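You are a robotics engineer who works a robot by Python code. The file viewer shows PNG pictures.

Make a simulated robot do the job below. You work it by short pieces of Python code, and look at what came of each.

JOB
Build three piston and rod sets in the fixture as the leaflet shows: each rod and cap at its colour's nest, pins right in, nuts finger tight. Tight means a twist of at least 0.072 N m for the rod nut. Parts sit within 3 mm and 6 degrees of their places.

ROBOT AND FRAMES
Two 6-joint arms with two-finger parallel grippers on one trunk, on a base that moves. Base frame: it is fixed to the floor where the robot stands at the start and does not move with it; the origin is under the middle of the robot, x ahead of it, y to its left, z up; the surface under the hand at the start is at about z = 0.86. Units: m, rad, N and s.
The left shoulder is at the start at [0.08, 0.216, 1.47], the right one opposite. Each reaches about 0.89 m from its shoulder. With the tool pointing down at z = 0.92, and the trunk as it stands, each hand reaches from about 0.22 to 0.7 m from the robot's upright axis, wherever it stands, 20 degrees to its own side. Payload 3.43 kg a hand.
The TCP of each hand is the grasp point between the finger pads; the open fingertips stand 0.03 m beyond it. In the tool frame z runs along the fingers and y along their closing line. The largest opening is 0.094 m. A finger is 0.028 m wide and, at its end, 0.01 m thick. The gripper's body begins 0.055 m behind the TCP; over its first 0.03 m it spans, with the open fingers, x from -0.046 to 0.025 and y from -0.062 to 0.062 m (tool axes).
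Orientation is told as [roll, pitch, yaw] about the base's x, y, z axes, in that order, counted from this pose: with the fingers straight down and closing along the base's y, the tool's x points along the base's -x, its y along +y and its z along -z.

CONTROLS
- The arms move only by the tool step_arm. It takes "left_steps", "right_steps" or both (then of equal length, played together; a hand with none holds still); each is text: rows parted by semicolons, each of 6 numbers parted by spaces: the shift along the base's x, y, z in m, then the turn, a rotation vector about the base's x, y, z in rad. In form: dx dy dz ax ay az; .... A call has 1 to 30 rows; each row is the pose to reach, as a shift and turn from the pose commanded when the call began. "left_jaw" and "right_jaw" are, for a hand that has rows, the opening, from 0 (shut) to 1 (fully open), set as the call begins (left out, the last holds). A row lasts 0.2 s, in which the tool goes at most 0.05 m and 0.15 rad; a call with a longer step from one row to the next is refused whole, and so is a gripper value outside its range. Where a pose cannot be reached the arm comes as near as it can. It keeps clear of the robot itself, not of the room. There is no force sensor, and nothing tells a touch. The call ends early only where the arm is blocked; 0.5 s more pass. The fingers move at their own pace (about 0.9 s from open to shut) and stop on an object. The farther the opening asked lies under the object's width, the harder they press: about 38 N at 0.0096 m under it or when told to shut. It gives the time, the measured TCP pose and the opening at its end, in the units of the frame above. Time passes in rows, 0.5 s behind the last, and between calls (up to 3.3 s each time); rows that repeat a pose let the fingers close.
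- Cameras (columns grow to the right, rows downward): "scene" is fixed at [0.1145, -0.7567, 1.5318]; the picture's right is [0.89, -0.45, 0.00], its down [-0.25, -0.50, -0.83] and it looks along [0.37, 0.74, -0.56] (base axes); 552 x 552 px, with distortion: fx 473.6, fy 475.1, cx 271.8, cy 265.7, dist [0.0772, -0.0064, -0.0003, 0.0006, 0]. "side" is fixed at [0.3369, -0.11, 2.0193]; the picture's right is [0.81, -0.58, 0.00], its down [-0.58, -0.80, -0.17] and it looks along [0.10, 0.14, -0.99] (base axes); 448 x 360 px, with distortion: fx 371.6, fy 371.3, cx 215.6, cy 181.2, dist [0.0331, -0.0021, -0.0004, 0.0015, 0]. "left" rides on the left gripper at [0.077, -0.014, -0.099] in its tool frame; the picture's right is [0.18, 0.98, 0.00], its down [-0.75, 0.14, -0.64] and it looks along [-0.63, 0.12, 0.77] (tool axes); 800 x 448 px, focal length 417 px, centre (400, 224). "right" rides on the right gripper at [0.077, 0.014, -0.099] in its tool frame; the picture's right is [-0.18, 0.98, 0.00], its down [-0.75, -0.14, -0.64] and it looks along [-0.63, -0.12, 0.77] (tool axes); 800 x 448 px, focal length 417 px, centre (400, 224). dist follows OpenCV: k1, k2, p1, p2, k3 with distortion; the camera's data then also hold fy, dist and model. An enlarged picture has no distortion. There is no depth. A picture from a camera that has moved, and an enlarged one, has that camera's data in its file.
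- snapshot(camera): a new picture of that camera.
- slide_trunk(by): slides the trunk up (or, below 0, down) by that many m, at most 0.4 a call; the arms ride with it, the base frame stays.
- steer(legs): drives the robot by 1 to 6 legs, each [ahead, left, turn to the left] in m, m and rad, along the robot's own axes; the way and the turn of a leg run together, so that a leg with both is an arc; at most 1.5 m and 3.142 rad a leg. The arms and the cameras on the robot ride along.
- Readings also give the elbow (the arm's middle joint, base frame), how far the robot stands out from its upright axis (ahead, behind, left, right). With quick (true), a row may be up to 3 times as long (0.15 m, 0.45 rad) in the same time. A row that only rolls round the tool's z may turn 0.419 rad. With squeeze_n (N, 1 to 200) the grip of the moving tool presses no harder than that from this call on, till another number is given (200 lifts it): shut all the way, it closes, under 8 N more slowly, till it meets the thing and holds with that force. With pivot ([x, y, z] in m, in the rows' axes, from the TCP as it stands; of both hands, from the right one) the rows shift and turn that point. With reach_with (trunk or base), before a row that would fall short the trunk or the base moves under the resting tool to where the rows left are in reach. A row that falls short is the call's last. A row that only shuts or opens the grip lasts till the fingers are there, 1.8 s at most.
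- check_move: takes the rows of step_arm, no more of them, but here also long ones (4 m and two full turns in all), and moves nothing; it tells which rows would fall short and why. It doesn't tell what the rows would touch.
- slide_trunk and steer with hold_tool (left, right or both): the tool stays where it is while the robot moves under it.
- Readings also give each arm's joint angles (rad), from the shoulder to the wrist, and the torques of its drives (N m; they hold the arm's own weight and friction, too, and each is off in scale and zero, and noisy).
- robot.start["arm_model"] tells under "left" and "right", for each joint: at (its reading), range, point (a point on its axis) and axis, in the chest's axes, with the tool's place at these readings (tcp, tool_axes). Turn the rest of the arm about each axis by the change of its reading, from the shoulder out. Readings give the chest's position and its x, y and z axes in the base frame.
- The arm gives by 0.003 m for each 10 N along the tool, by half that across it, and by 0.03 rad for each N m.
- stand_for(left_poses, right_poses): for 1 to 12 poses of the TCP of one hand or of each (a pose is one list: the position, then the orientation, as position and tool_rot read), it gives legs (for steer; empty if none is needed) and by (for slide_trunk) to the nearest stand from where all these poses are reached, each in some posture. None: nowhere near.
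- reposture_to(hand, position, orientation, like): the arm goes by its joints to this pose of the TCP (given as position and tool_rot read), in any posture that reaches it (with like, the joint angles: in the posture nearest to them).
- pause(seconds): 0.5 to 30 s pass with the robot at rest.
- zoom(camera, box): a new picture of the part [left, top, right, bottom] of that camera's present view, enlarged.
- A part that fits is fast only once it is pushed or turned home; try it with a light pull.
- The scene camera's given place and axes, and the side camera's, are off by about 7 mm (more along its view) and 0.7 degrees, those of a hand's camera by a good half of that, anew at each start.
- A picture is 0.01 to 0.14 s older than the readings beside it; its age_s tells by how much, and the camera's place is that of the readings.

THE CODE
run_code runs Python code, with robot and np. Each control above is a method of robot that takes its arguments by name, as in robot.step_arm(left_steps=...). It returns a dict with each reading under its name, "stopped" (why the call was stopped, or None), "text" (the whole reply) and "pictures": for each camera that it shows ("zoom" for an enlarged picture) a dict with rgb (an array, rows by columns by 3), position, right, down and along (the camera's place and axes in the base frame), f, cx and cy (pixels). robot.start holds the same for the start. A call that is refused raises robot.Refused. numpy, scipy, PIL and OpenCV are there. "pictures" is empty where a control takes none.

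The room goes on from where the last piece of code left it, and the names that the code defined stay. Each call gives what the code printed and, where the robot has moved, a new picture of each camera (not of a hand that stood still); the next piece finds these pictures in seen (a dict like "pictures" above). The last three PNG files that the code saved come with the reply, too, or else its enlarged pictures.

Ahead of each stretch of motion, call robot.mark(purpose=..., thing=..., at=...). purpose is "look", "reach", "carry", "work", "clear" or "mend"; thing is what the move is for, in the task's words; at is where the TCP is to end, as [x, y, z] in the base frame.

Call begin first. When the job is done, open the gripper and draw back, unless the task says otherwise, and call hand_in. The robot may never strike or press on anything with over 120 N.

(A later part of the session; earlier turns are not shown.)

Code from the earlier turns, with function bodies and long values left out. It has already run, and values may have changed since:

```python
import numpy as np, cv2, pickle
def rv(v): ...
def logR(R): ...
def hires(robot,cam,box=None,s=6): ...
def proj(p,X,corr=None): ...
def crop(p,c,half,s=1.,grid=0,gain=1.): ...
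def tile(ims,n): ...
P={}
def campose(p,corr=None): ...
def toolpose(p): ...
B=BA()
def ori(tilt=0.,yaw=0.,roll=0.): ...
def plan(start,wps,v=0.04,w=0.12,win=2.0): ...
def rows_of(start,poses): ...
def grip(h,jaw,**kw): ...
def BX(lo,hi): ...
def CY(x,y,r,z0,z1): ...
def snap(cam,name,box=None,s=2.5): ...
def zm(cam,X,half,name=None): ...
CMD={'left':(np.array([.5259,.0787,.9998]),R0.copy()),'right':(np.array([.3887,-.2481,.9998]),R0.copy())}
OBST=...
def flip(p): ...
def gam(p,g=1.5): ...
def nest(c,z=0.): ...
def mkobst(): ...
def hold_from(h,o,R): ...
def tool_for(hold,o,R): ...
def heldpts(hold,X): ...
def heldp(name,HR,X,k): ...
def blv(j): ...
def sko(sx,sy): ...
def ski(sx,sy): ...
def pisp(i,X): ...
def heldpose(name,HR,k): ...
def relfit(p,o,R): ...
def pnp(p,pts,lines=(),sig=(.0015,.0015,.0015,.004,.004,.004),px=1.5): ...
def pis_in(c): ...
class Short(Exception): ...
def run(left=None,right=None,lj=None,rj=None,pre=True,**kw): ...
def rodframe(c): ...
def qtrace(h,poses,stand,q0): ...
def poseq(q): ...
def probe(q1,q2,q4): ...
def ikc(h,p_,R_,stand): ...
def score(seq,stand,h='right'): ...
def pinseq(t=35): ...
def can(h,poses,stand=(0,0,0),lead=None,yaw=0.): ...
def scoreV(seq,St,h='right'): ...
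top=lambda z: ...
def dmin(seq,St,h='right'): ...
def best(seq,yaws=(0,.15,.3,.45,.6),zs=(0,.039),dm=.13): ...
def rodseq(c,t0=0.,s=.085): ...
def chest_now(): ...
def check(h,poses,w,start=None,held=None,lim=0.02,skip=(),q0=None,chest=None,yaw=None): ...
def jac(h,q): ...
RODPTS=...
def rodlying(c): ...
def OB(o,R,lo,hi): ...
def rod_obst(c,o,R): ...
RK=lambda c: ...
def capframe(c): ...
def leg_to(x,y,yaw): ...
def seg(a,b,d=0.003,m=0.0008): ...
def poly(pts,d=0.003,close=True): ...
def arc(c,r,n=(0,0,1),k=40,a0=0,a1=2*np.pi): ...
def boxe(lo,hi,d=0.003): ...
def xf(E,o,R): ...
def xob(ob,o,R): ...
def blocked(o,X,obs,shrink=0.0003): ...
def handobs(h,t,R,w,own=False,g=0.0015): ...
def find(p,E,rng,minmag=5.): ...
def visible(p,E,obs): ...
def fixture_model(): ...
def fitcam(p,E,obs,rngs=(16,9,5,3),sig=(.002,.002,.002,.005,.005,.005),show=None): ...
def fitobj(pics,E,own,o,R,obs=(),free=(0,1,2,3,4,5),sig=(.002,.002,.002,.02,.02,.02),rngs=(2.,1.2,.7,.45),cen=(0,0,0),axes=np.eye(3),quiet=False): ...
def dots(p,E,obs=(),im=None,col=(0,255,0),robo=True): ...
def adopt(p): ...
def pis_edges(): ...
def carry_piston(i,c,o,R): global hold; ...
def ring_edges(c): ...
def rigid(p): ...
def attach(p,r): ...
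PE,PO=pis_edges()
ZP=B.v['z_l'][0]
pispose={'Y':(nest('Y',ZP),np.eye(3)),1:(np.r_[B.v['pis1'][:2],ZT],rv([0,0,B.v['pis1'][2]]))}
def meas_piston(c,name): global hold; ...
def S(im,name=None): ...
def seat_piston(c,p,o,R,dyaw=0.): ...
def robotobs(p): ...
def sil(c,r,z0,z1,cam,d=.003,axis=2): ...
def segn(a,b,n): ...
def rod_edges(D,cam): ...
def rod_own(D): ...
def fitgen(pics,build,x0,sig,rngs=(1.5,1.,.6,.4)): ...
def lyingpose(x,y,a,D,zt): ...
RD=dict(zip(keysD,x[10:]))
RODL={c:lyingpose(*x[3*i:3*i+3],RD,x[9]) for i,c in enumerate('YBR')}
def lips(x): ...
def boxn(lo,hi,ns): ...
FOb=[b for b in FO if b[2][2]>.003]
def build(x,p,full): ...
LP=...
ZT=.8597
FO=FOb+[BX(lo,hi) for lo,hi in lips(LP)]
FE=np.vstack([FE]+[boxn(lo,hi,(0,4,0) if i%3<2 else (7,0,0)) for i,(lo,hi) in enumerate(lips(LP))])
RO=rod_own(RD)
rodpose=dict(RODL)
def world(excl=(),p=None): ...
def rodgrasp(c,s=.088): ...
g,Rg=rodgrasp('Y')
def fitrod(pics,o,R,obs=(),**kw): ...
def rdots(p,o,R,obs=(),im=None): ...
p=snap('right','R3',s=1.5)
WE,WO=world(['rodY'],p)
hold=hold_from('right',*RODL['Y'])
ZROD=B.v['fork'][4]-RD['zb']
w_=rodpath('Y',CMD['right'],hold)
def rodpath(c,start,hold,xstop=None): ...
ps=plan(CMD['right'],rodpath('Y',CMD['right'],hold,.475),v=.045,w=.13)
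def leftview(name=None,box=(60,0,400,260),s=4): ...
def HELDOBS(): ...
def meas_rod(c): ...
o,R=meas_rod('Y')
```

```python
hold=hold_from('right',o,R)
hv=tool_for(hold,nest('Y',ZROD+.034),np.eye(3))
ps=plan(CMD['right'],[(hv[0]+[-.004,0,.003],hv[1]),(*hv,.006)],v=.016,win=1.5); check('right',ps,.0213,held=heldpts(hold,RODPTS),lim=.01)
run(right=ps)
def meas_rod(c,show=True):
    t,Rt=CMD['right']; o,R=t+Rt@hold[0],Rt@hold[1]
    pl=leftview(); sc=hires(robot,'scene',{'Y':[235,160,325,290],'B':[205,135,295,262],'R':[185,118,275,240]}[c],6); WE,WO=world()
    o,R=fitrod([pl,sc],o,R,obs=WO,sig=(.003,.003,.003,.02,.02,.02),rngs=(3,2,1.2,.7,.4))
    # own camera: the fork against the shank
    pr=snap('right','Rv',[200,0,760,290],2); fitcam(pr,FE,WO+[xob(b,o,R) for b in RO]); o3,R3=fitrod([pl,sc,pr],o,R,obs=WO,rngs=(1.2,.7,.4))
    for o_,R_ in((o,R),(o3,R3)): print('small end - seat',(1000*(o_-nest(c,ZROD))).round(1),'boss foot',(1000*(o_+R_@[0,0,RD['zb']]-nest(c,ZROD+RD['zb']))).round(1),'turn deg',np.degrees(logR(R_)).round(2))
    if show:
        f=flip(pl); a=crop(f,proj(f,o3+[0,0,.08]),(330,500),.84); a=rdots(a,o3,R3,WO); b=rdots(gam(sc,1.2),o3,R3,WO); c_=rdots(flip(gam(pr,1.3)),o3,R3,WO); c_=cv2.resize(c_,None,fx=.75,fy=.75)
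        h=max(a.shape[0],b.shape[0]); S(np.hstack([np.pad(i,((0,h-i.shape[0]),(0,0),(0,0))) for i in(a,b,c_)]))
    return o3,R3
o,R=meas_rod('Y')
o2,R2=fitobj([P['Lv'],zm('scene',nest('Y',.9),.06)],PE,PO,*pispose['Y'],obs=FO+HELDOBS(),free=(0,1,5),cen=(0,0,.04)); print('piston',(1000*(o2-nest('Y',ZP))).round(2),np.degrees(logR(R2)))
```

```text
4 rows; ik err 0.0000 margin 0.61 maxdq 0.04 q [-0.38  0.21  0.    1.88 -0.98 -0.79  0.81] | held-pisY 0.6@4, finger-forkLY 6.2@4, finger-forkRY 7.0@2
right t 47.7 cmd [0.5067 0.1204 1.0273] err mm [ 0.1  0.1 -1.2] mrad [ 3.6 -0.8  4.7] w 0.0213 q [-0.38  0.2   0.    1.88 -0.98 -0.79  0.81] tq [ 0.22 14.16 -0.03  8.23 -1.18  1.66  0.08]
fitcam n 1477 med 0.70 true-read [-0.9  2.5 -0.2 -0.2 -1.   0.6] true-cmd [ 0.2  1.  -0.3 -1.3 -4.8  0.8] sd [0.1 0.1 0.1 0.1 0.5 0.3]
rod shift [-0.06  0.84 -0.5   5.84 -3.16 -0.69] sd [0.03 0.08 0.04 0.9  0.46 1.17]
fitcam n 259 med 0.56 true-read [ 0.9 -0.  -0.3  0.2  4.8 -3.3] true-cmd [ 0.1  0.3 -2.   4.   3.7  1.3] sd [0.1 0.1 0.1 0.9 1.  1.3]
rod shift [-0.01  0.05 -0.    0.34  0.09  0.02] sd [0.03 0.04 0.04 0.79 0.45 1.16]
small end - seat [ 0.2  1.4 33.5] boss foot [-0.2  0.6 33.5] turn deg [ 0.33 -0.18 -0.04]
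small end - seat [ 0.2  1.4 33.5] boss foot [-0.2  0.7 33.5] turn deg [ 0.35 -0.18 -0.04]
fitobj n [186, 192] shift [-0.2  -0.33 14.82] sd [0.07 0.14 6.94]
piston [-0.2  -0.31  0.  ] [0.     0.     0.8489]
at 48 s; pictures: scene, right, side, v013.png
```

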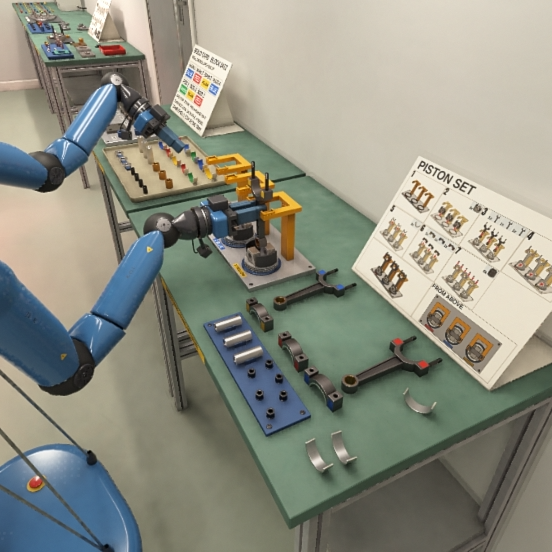

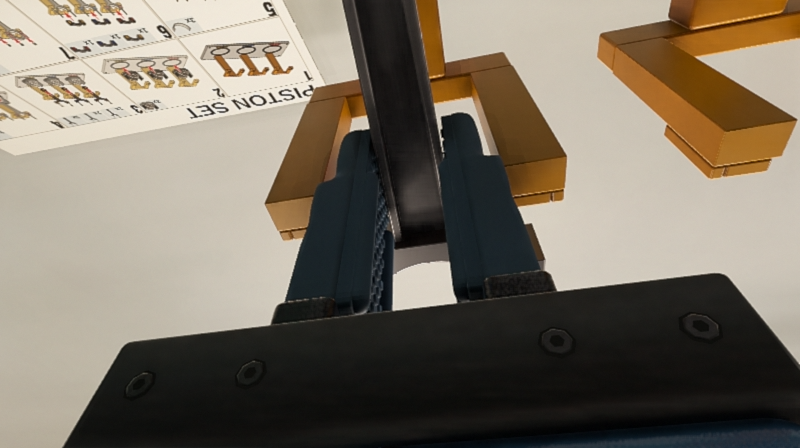

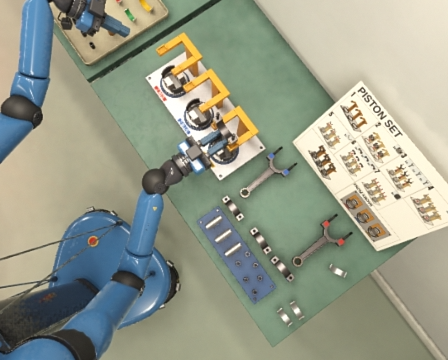

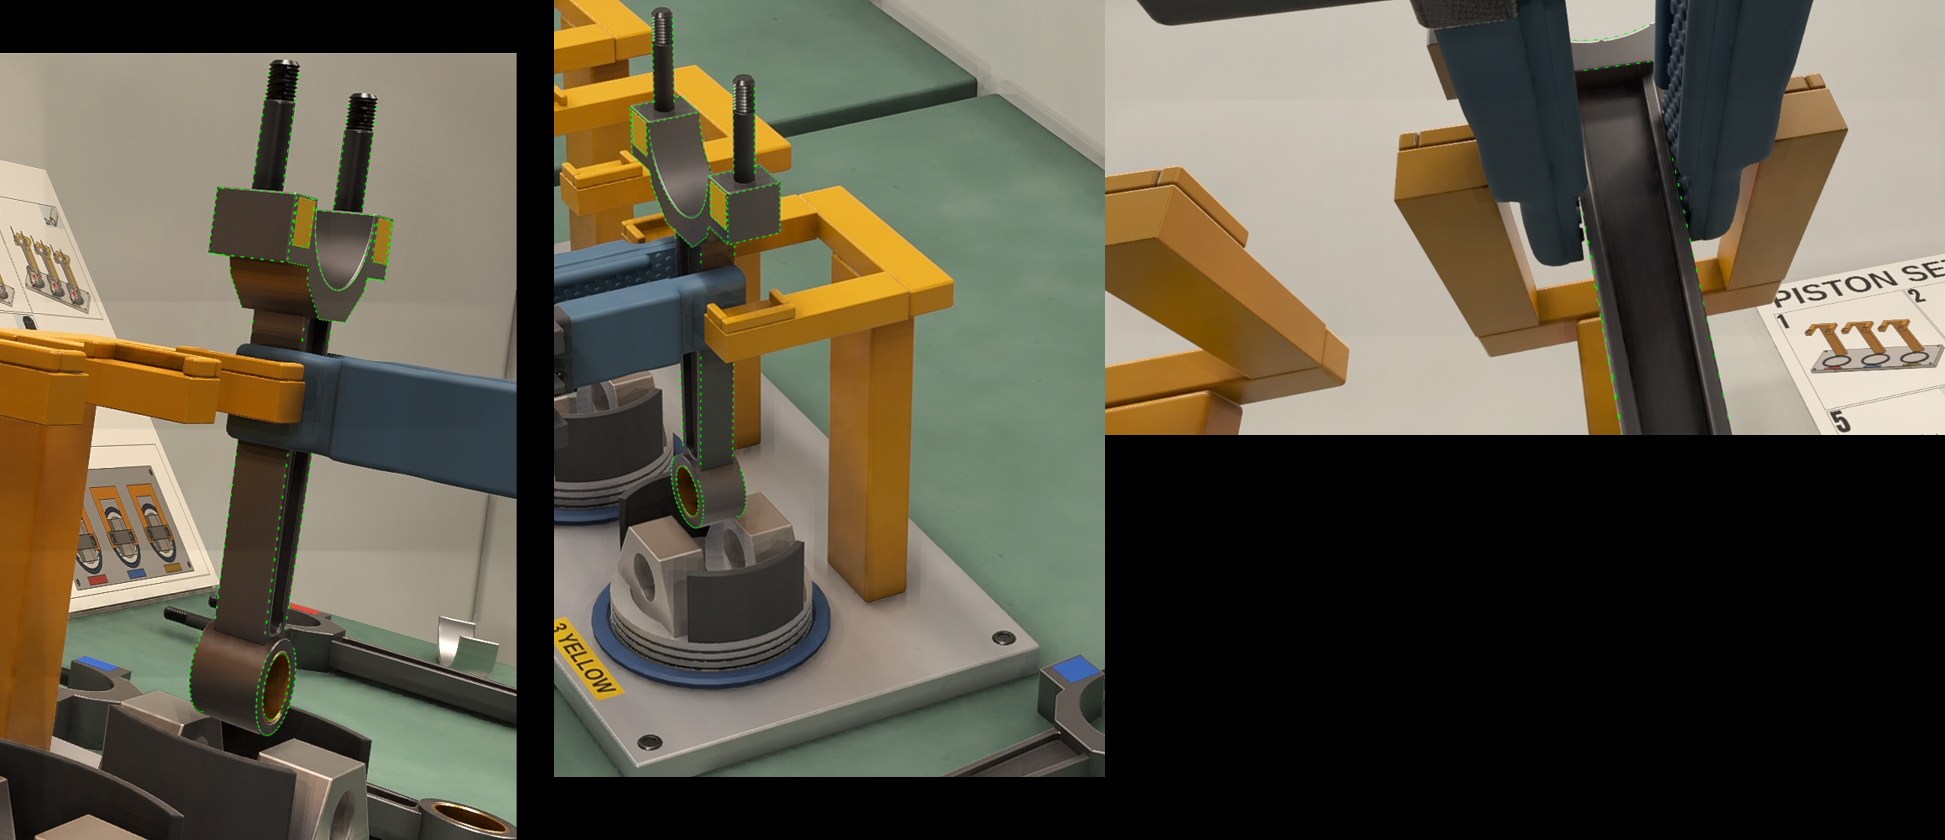

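```python
PISOFF={'Y':np.array([-.0002,-.0003,0])}
hold=hold_from('right',o,R); off=np.array([0,PISOFF['Y'][1],0])
ps=plan(CMD['right'],[tool_for(hold,nest('Y',ZROD+.030)+off,np.eye(3))+(.005,),tool_for(hold,nest('Y',ZROD+.0065)+off,np.eye(3))],v=.009,win=1.2); print(len(ps))
run(right=ps); o,R=meas_rod('Y')
```

```text
5
right t 49.2 cmd [0.5068 0.1192 1.0004] err mm [ 0.1 -0.4 -0.9] mrad [1.5 3.2 5.1] w 0.0213 q [-0.38  0.18  0.    1.83 -1.03 -0.75  0.88] tq [ 0.33 14.67 -0.03  8.39 -1.12  1.37  0.01]
fitcam n 1525 med 0.71 true-read [-0.9  2.5 -0.3 -0.3 -0.9  0.6] true-cmd [ 0.2  1.1 -0.4 -1.4 -4.6  0.7] sd [0.1 0.1 0.1 0.1 0.4 0.3]
rod shift [-0.19  0.02 -0.17 -1.71  1.97  0.05] sd [0.04 0.1  0.04 1.08 0.62 1.23]
fitcam n 202 med 0.55 true-read [-0.2  0.2 -0.9  3.9  2.2 -3.8] true-cmd [-0.5  0.4 -2.2  4.8  6.5  0.6] sd [0.2 0.1 0.2 1.6 2.  1.3]
rod shift [-0.01  0.09 -0.02  0.82  0.23  0.22] sd [0.03 0.05 0.04 0.84 0.59 1.2 ]
small end - seat [-0.4 -0.4  6.3] boss foot [-0.1 -0.2  6.3] turn deg [-0.1   0.11  0.  ]
small end - seat [-0.4 -0.3  6.3] boss foot [-0.1 -0.2  6.3] turn deg [-0.05  0.13  0.02]
at 49 s; pictures: scene, right, side, v014.png
```

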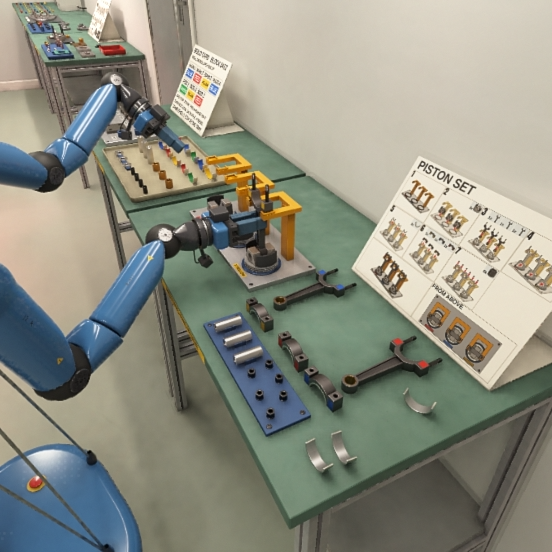

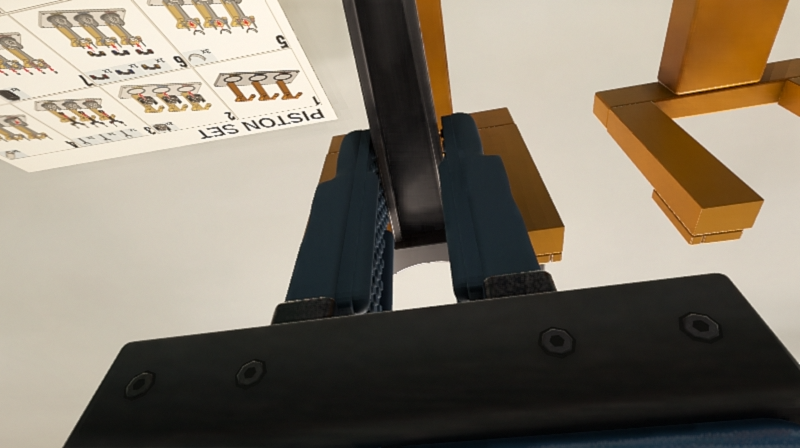

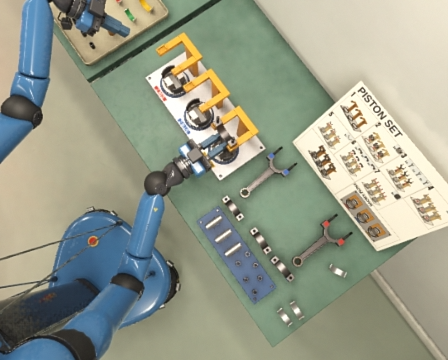

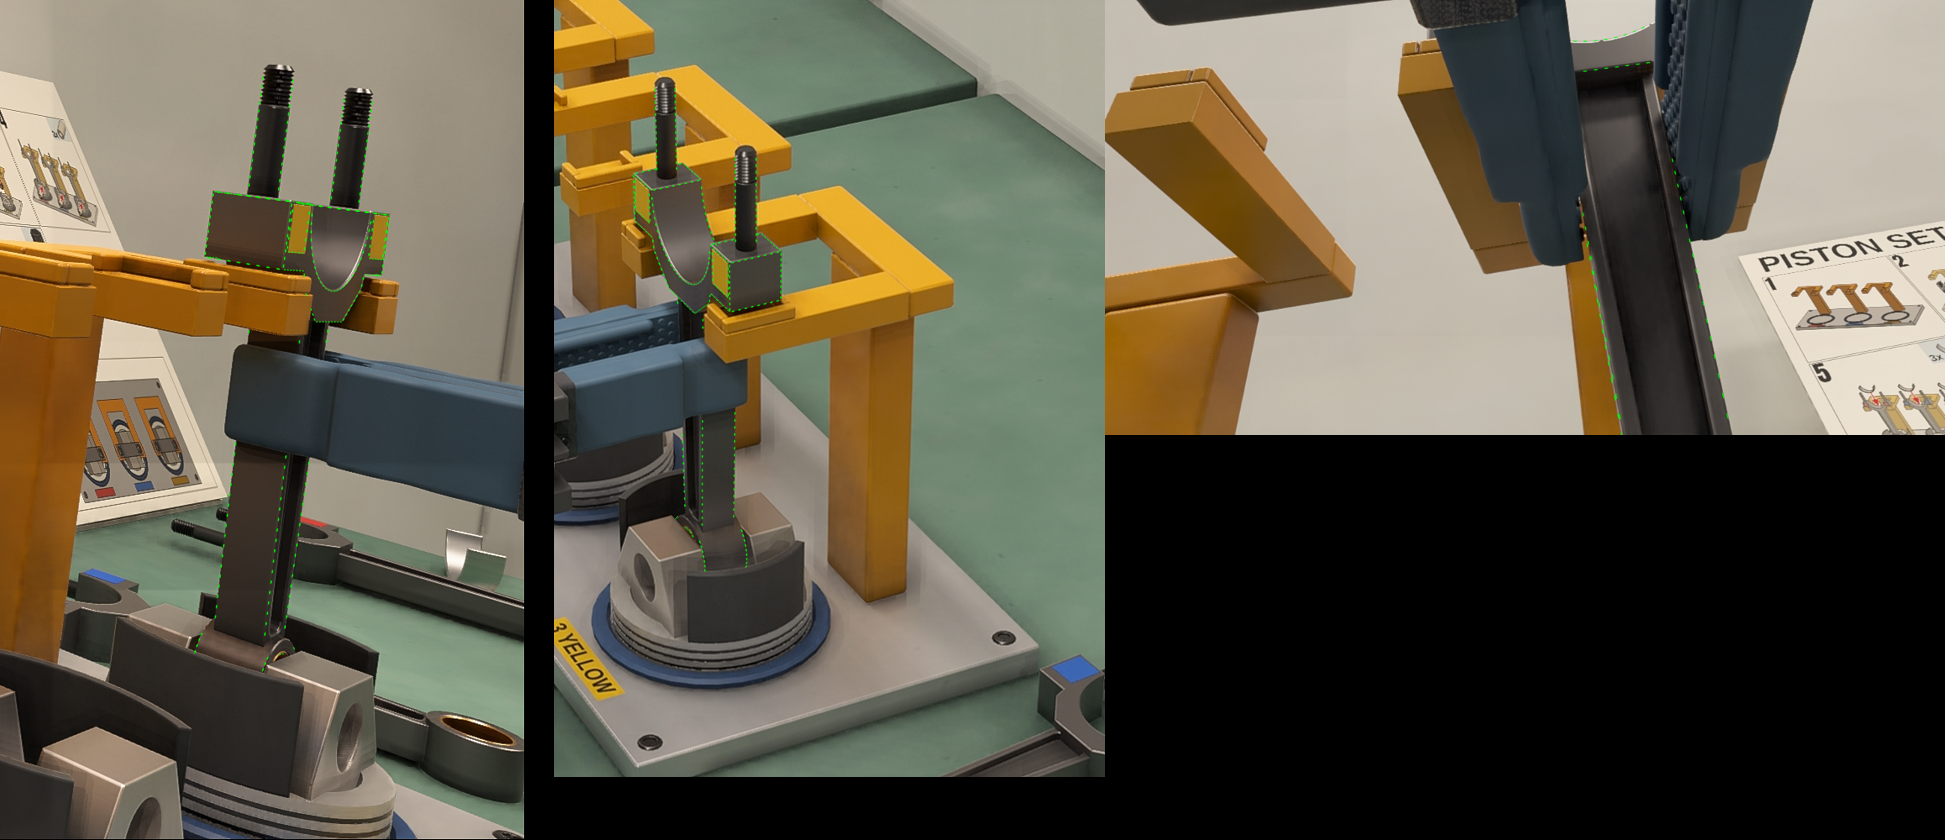

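```python
p0,Rh=CMD['right']; hold=hold_from('right',o,R)
ps=[(p0+[0,0,-z_],Rh) for z_ in(.0025,.0052,.0073)]
run(right=ps); hold=(hold[0]+Rh.T@[0,0,.001],hold[1]); o,R=meas_rod('Y')
```

```text
right t 50.0 cmd [0.5068 0.1192 0.9931] err mm [ 0.7 -0.1  0.3] mrad [5.8 0.5 6.1] w 0.0213 q [-0.37  0.17  0.    1.81 -1.05 -0.74  0.92] tq [ 0.9  12.39 -0.06  6.76 -0.98  0.87 -0.05]
fitcam n 1520 med 0.69 true-read [-1.1  2.3 -0.1 -0.1 -1.   0.7] true-cmd [-0.3  0.9 -0.2 -1.3 -4.9  0.8] sd [0.1 0.1 0.1 0.1 0.4 0.3]
rod shift [-0.01 -0.38  0.11 -4.58  0.57  0.32] sd [0.04 0.1  0.05 1.26 0.7  1.29]
fitcam n 196 med 0.77 true-read [-1.  -0.2 -2.   6.8 -0.3 -3.9] true-cmd [-1.   0.  -2.1 12.3  0.4  1. ] sd [0.2 0.2 0.4 2.8 2.7 1.8]
rod shift [-0.02  0.1  -0.01  0.99  0.29 -0.01] sd [0.04 0.05 0.05 0.91 0.68 1.27]
small end - seat [-0.5 -1.1  0.1] boss foot [-0.1 -0.4  0.1] turn deg [-0.31  0.16  0.03]
small end - seat [-0.5 -0.9  0.1] boss foot [-0.1 -0.3  0.1] turn deg [-0.26  0.18  0.03]
at 50 s; pictures: scene, right, side, v015.png
```

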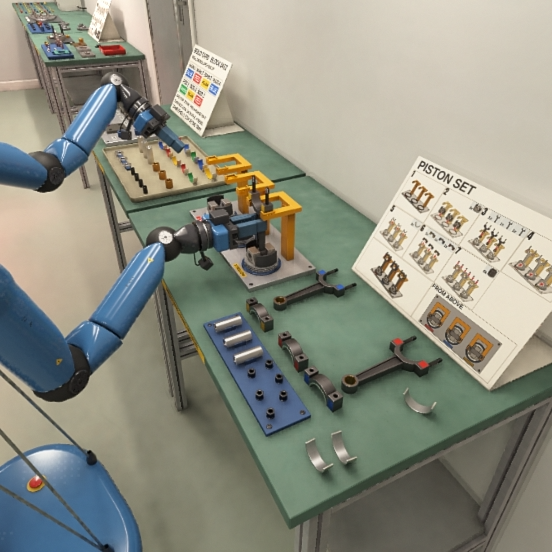

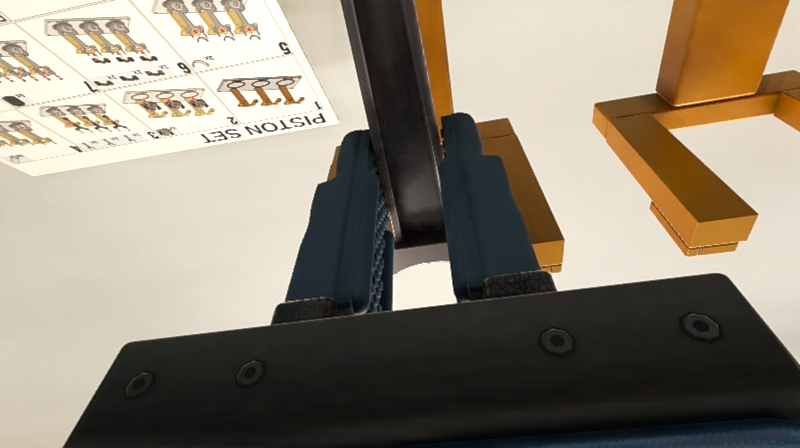

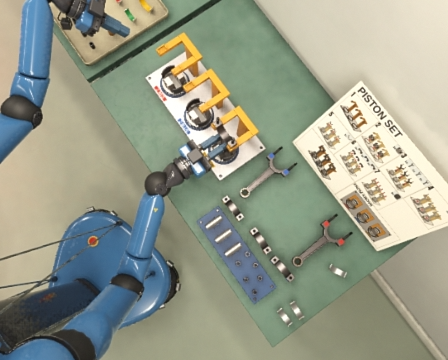

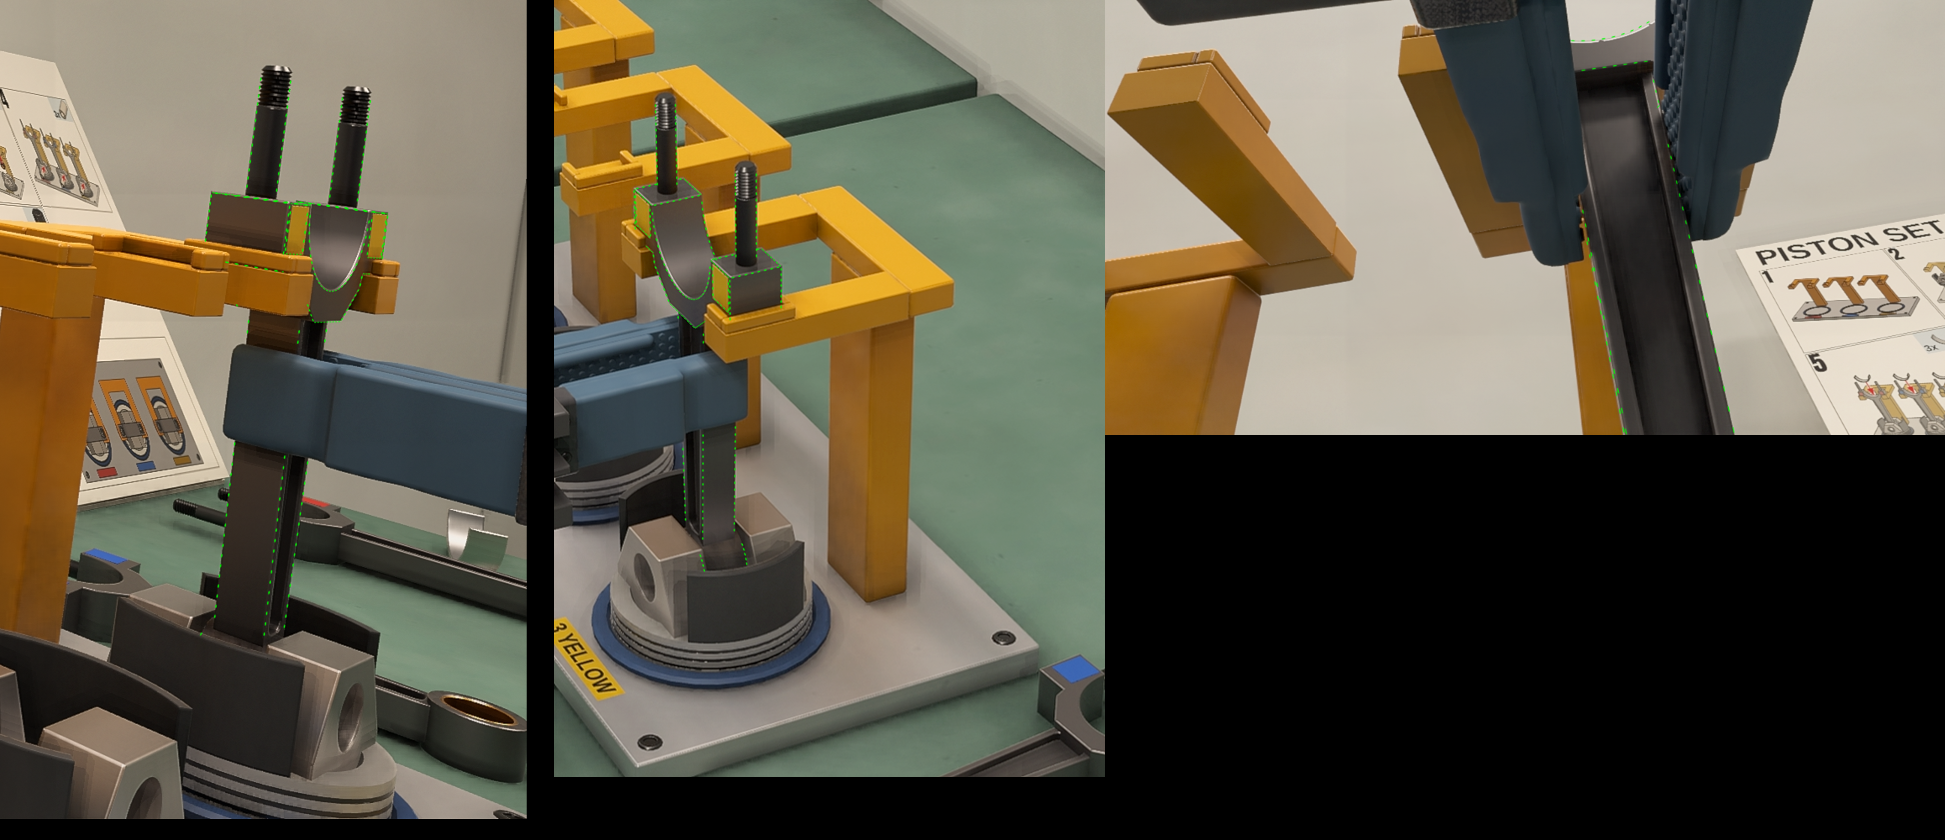

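```python
rodpose['Y']=(nest('Y',ZROD)+[-.0001,-.0003,0],np.eye(3)); rod_obst('Y',*rodpose['Y'])
p0,Rh=CMD['right']; g,Rg=rodgrasp('B')
w_=[(p0+[-.05,0,0],Rh,.03),([.46,.045,.99],ori(62,1)),([.545,-.022,.95],ori(20,4)),(g+[-.002,0,.025],ori(3,5)),(g,Rg,.018)]
ps=plan(CMD['right'],w_,v=.045,w=.13); check('right',ps,.042); print(robot.check_move(right_steps=rows_of(CMD['right'],ps))['text'])
```

```text
17 rows; ik err 0.0000 margin 0.10 maxdq 0.23 q [ 0.1   0.9   0.    0.91 -0.   -1.82  0.06] | finger-table 3.0@17, body-forkRY 7.1@10, finger-rodMY 9.8@2, finger-rodMB 10.3@16, body-rodBY 12.8@10, finger-forkRY 13.6@1, finger-forkLY 14.0@1, finger-rodBY 17.1@1, finger-rodBB 17.9@17
every row is in reach
at 50 s; pictures: scene, side
```

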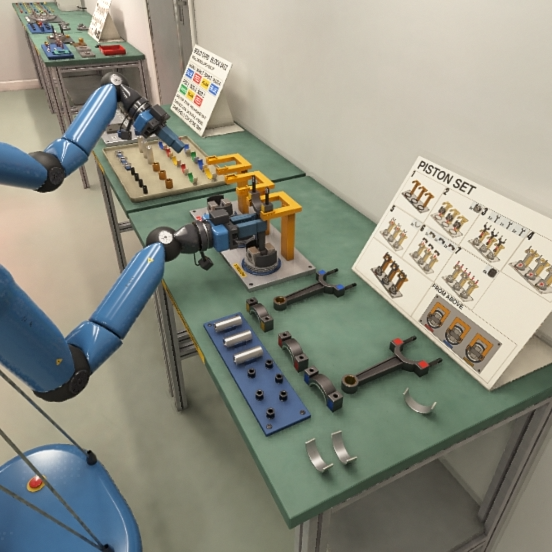

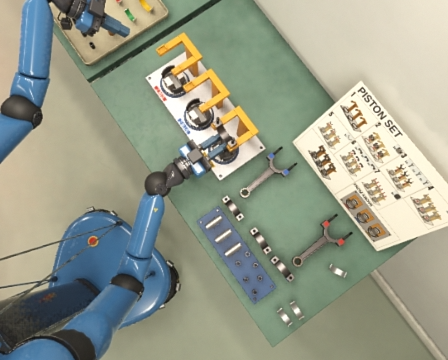

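```python
w_=[(p0+[-.055,0,0],Rh,.03),([.455,.02,.99],ori(62,1)),([.545,-.03,.95],ori(20,4)),(g+[-.002,0,.025],ori(3,5)),(g,Rg,.018)]
ps=plan(CMD['right'],w_,v=.045,w=.13); check('right',ps,.042)
robot.mark(purpose='clear',thing='yellow rod',at=p0.tolist()); grip('right',.45)
robot.mark(purpose='reach',thing='blue rod',at=g.tolist()); run(right=ps); grip('right',0.)
def after_rodgrip(c):
    global hold
    p=snap('right','Rg',s=1.5); WE,WO=world(['rod'+c],p); fitcam(p,WE,WO+[xob(b,*RODL[c]) for b in RO])
    sc=zm('scene',RODL[c][0]+RODL[c][1]@[0,0,.085],.11); o,R=fitrod([p,sc],*RODL[c],obs=WO,sig=(.001,.001,.0003,.003,.003,.02))
    S(tile([cv2.resize(rdots(gam(p,1.3),o,R,WO),None,fx=.82,fy=.82),rdots(sc,o,R,WO)],2)[:,:1540]); adopt(p); hold=hold_from('right',o,R); print(hold[0]); return o,R
o,R=after_rodgrip('B')
pl=leftview(); WE,WO=world(['rodY']); sc=hires(robot,'scene',[235,160,325,290],6); oy,Ry=fitrod([pl,sc],*rodpose['Y'],obs=WO); print('yellow rod',(1000*(oy-nest('Y',ZROD))).round(2),np.degrees(logR(Ry)).round(2))
```

```text
17 rows; ik err 0.0000 margin 0.10 maxdq 0.24 q [ 0.1   0.9   0.    0.91 -0.   -1.82  0.06] | finger-table 3.0@17, finger-rodMY 9.9@2, finger-rodMB 10.5@16, finger-forkRY 13.6@1, finger-forkLY 14.0@1, finger-rodBY 17.1@1, finger-rodBB 17.9@17
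right t 50.7 cmd [0.5068 0.1192 0.9931] err mm [1.1 0.  0. ] mrad [-2.5  4.   5.1] w 0.0426 q [-0.37  0.18  0.    1.81 -1.05 -0.74  0.91] tq [ 0.3  12.12  0.    6.2  -0.62  0.74  0.01]
right t 54.4 cmd [ 0.5907 -0.0229  0.8927] err mm [-0.1 -2.   1.7] mrad [ 1.9  1.2 -4.1] w 0.0426 q [ 0.1   0.9   0.    0.93  0.   -1.83  0.06] tq [-0.11 20.38 -0.04  5.69 -0.07  0.1   0.07]
right t 55.4 cmd [ 0.5907 -0.0229  0.8927] err mm [-0.9 -1.1  0.1] mrad [-0.1  1.  -4.1] w 0.0214 q [ 0.1   0.9   0.    0.93  0.   -1.83  0.07] tq [ 0.53 21.56 -0.06  5.83 -0.06  0.04  0.06]
fitcam n 15 med 0.15 true-read [ 0.8 -0.5 -0.4 -1.1 -0.1 -1.1] true-cmd [-0.8 -0.6  0.  -0.6  1.  -4.7] sd [0.8 0.7 0.5 3.2 4.9 5.8]
rod shift [-0.02 -0.38 -0.08 -0.32  1.73 -3.86] sd [0.14 0.12 0.14 2.68 2.07 2.33]
[0.0871 0.0001 0.0242]
fitcam n 1821 med 0.79 true-read [-1.1  2.6 -0.3 -0.1 -2.   0.5] true-cmd [-0.3  1.1 -0.1 -1.3 -5.9  0.6] sd [0.1 0.1 0.1 0.1 0.4 0.3]
rod shift [ 0.13  0.35 -0.01 11.28  0.82  0.74] sd [0.08 0.21 0.06 1.79 1.06 1.42]
yellow rod [-0.04  1.07 -0.  ] [0.65 0.05 0.04]
at 55 s; pictures: scene, right, side, v016.png
```

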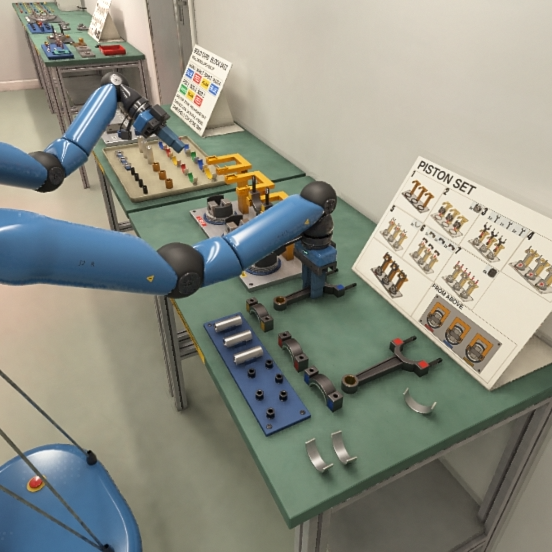

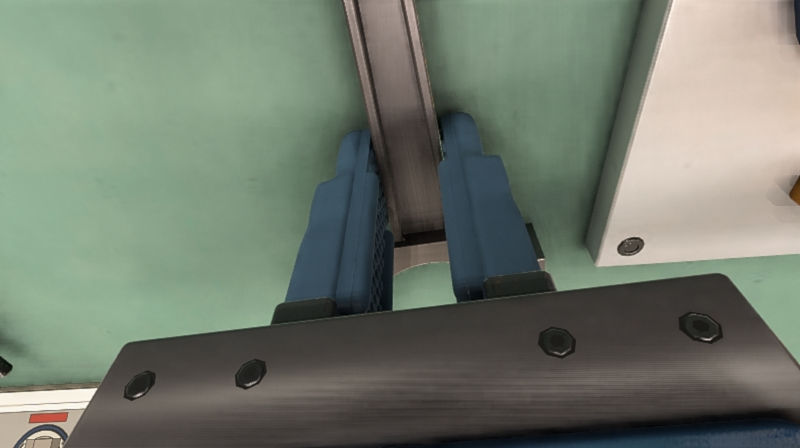

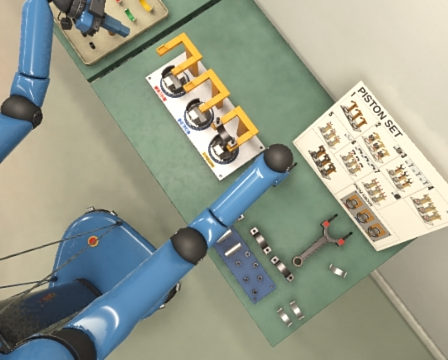

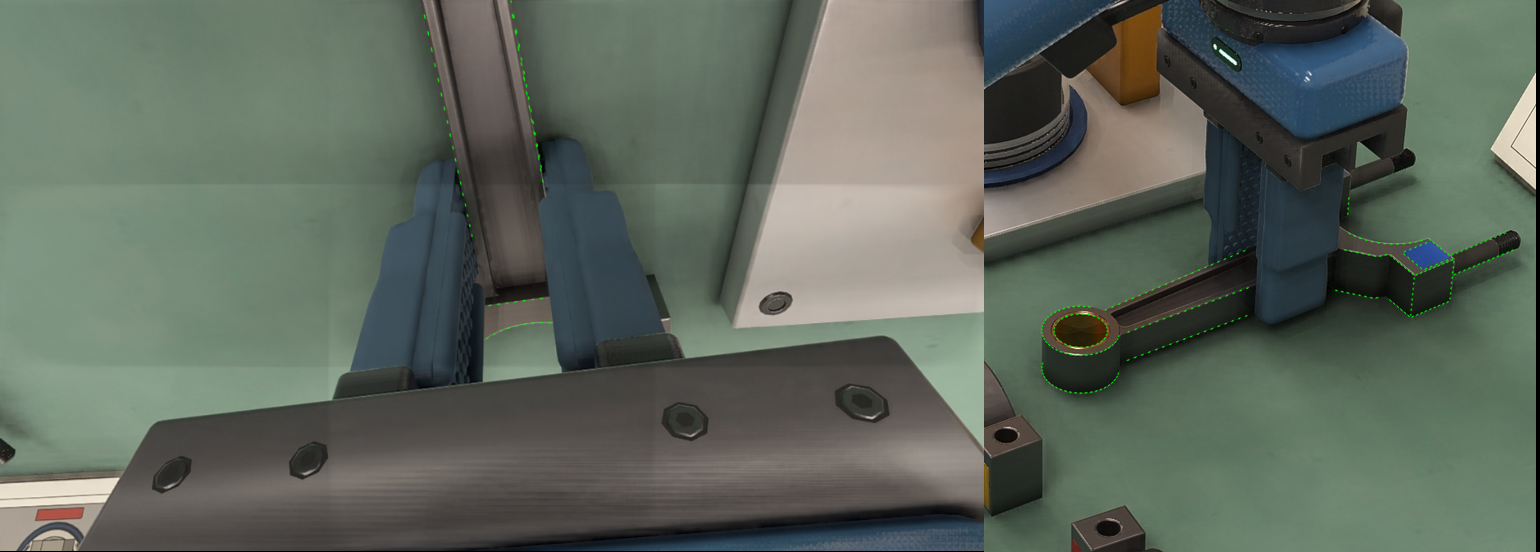

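```python
def rodpath(c,start,hold):
    g_,Rg_=start; hv=tool_for(hold,nest(c,ZROD+.0375),rv([0,-.005,0])); y=hv[0][1]
    w=[(g_+[0,-.003,.035],rv([0,-.06,0])@Rg_,.025),([.50,min(g_[1]+.11,-.03),.998],ori(46,1)),([.43,.06,1.036],ori(84))]
    w.append(([.43,y-.035,1.04],hv[1])); w.append(([.455,y,hv[0][2]+.005],hv[1],.03))
    return w+[(hv[0]+[-.004,0,.002],hv[1],.02),(*hv,.008)]
ps=plan(CMD['right'],rodpath('B',CMD['right'],hold),v=.045,w=.13)
check('right',ps,.0213,held=heldpts(hold,RODPTS),skip=RK('B')); print(robot.check_move(right_steps=rows_of(CMD['right'],ps))['text'])
```

```text
22 rows; ik err 0.0000 margin 0.10 maxdq 0.22 q [-0.6   0.44  0.    1.53 -1.24 -0.92  1.06] | held-table 1.1@1, held-pisB 4.0@22, held-capY 4.4@7, finger-table 5.2@1, finger-forkRB 6.5@20, finger-forkLB 6.9@22, held-forkRY 15.5@11, held-rodBY 17.1@11, held-forkRB 17.6@20, held-forkLB 17.7@20
every row is in reach
at 55 s; pictures: scene, side
```

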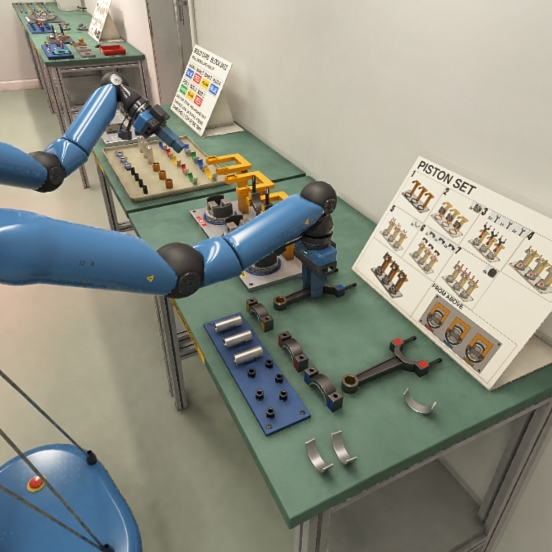

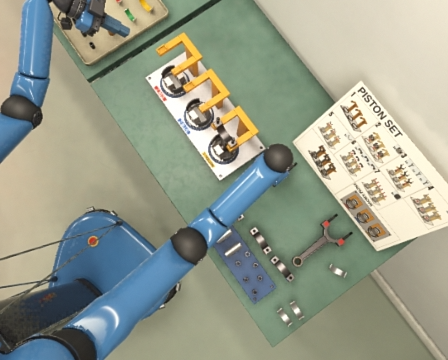

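```python
def rodpath(c,start,hold):
    g_,Rg_=start; hv=tool_for(hold,nest(c,ZROD+.0375),rv([0,-.005,0])); y=hv[0][1]
    w=[(g_+[0,-.003,.042],rv([0,-.08,0])@Rg_,.025),([.505,min(g_[1]+.11,-.03),1.014],ori(46,1)),([.43,.055,1.04],ori(84))]
    w.append(([.43,y-.035,1.04],hv[1])); w.append(([.455,y,hv[0][2]+.005],hv[1],.03))
    return w+[(hv[0]+[-.004,0,.002],hv[1],.02),(*hv,.008)]
ps=plan(CMD['right'],rodpath('B',CMD['right'],hold),v=.045,w=.13)
check('right',ps,.0213,held=heldpts(hold,RODPTS),skip=RK('B'))
def take_rod(c):
    for k in RK(c): OBST.pop(k)
    rodpose.pop(c); robot.mark(purpose='carry',thing={'B':'blue','R':'red'}[c]+' rod',at=tool_for(hold,nest(c,ZROD),np.eye(3))[0].tolist())
take_rod('B'); run(right=ps); o,R=meas_rod('B')
o2,R2=fitobj([P['Lv'],zm('scene',nest('B',.9),.06)],PE,PO,*pispose['B'],obs=world(['B'])[1]+HELDOBS(),free=(0,1,5),cen=(0,0,.04)); print('piston',(1000*(o2-nest('B',ZP))).round(2),np.degrees(logR(R2)))
```

```text
23 rows; ik err 0.0000 margin 0.09 maxdq 0.21 q [-0.6   0.44  0.    1.53 -1.24 -0.92  1.06] | held-table 1.0@1, held-pisB 4.0@23, finger-table 5.1@1, finger-forkRB 6.5@21, finger-forkLB 6.9@23, held-capY 16.3@7, held-forkRB 17.7@21, held-forkLB 17.7@21
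right t 60.3 cmd [0.5059 0.2547 1.0289] err mm [ 1.  -0.6  0.2] mrad [-0.9  1.2  9.3] w 0.0214 q [-0.6   0.44  0.    1.54 -1.23 -0.91  1.04] tq [ 0.33 18.3  -0.07  8.16 -1.48  1.2   0.01]
fitcam n 1241 med 0.85 true-read [-0.9  2.2 -0.4  0.  -2.1  0.4] true-cmd [ 0.2  0.9 -0.6 -1.2 -5.9  0.6] sd [0.1 0.1 0.1 0.1 0.5 0.3]
rod shift [ 0.4  -0.48 -1.58  1.92  2.33  4.14] sd [0.03 0.07 0.04 0.87 0.5  1.21]
fitcam n 296 med 0.55 true-read [-0.2  0.  -0.8  2.1  3.  -0.1] true-cmd [ 0.3 -0.1 -1.3  0.4  5.4  7.5] sd [0.1 0.1 0.1 0.7 1.  1.3]
rod shift [-0.05  0.18 -0.01  1.12  0.47  0.14] sd [0.03 0.05 0.04 0.83 0.51 1.21]
small end - seat [ 0.2 -0.3 35.9] boss foot [-0.1 -0.6 35.9] turn deg [ 0.11 -0.15  0.24]
small end - seat [ 0.1 -0.  35.9] boss foot [-0.2 -0.4 35.9] turn deg [ 0.17 -0.13  0.24]
fitobj n [142, 199] shift [-0.06  0.19 13.82] sd [0.07 0.14 6.4 ]
piston [0.64 0.19 0.  ] [0.     0.     0.7916]
at 60 s; pictures: scene, right, side, v017.png
```

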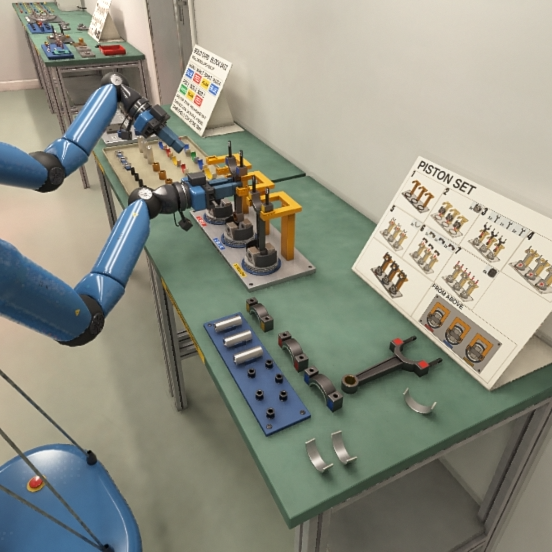

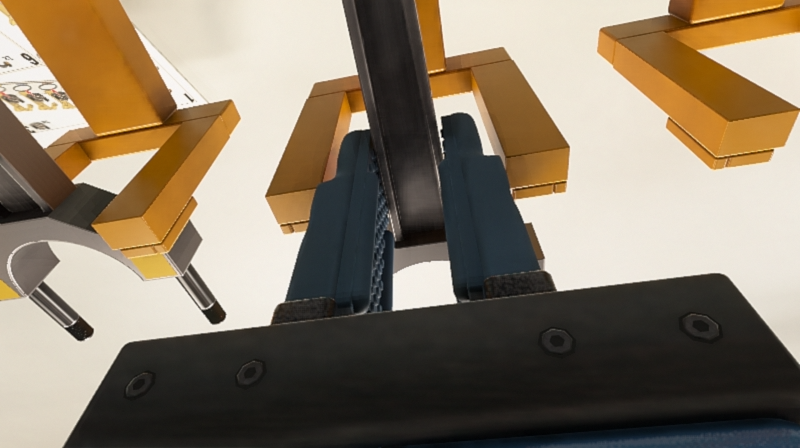

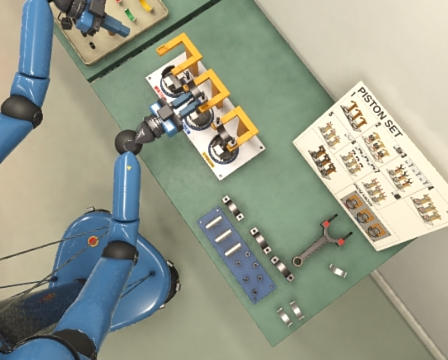

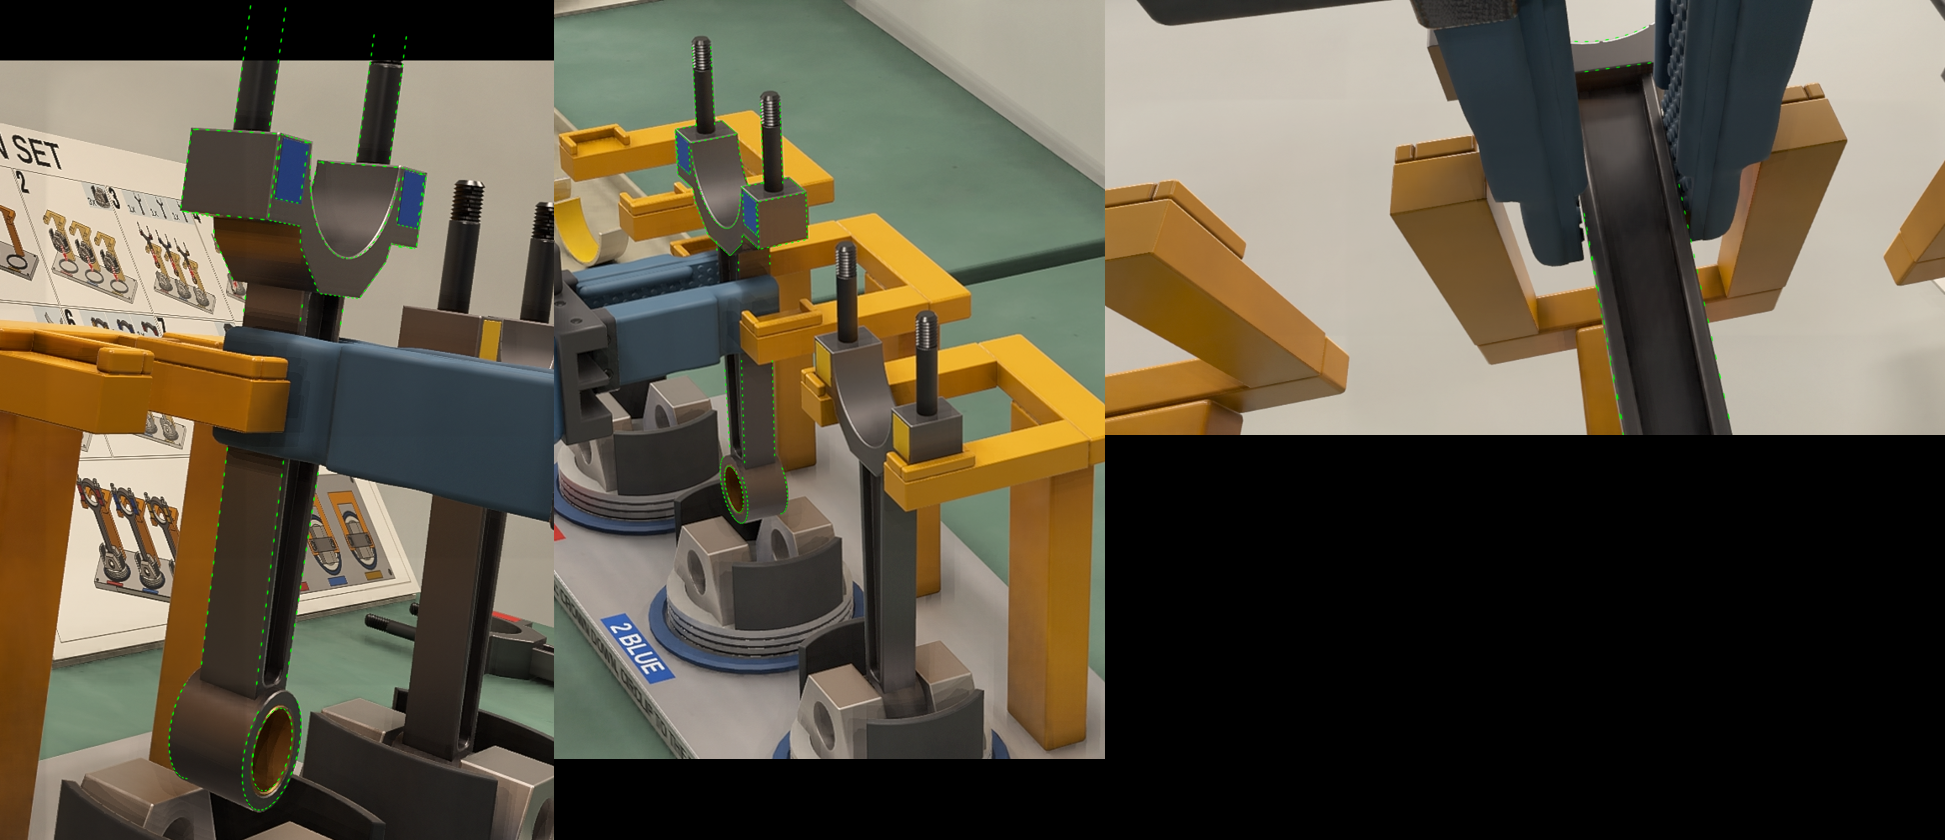

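```python
def seat_rod(c,o,R,off):
    global hold
    hold=hold_from('right',o,R); off=np.array(off); T=lambda z_:tool_for(hold,nest(c,ZROD+z_)+off,np.eye(3))
    ps=plan(CMD['right'],[T(.031)+(.005,),T(.006),T(-.0008)+(.0035,)],v=.010,win=1.2); print(len(ps)); run(right=ps)
    hold=(hold[0]+CMD['right'][1].T@[0,0,.0008],hold[1]); return meas_rod(c)
PISOFF['B']=np.array([.0006,.0002,0])
o,R=seat_rod('B',o,R,[.0003,.0002,0])
```

```text
7
right t 61.9 cmd [0.5063 0.2553 0.9923] err mm [1.2 1.7 5. ] mrad [  1.4 -10.5   3.6] w 0.0214 q [-0.6   0.43  0.    1.44 -1.32 -0.89  1.18] tq [ 0.3  10.41 -0.07  2.85  0.14 -0.3   0.07]
fitcam n 1150 med 0.86 true-read [ 0.2  2.5  0.1  0.2 -0.6 -1.4] true-cmd [-1.2  1.2  0.6 -1.  -6.7  0.4] sd [0.2 0.1 0.1 0.2 0.5 0.4]
rod shift [ 0.72  1.54 -0.31  2.07 -9.55 -4.16] sd [0.06 0.14 0.09 1.77 0.95 1.49]
fitcam n 273 med 0.59 true-read [ 0.4 -0.4 -0.9  3.8 -2.5  2.2] true-cmd [  1.3   1.5   4.    4.4 -13.3   6. ] sd [0.1 0.1 0.1 0.9 1.6 1.2]
rod shift [-0.01  0.05 -0.    0.43  0.25 -0.65] sd [0.05 0.06 0.09 1.24 0.77 1.53]
small end - seat [ 1.9  1.9 -0.3] boss foot [ 0.7  1.7 -0.3] turn deg [ 0.12 -0.55 -0.24]
small end - seat [ 1.8  2.  -0.3] boss foot [ 0.7  1.7 -0.3] turn deg [ 0.14 -0.53 -0.28]
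at 62 s; pictures: scene, right, side, v018.png
```

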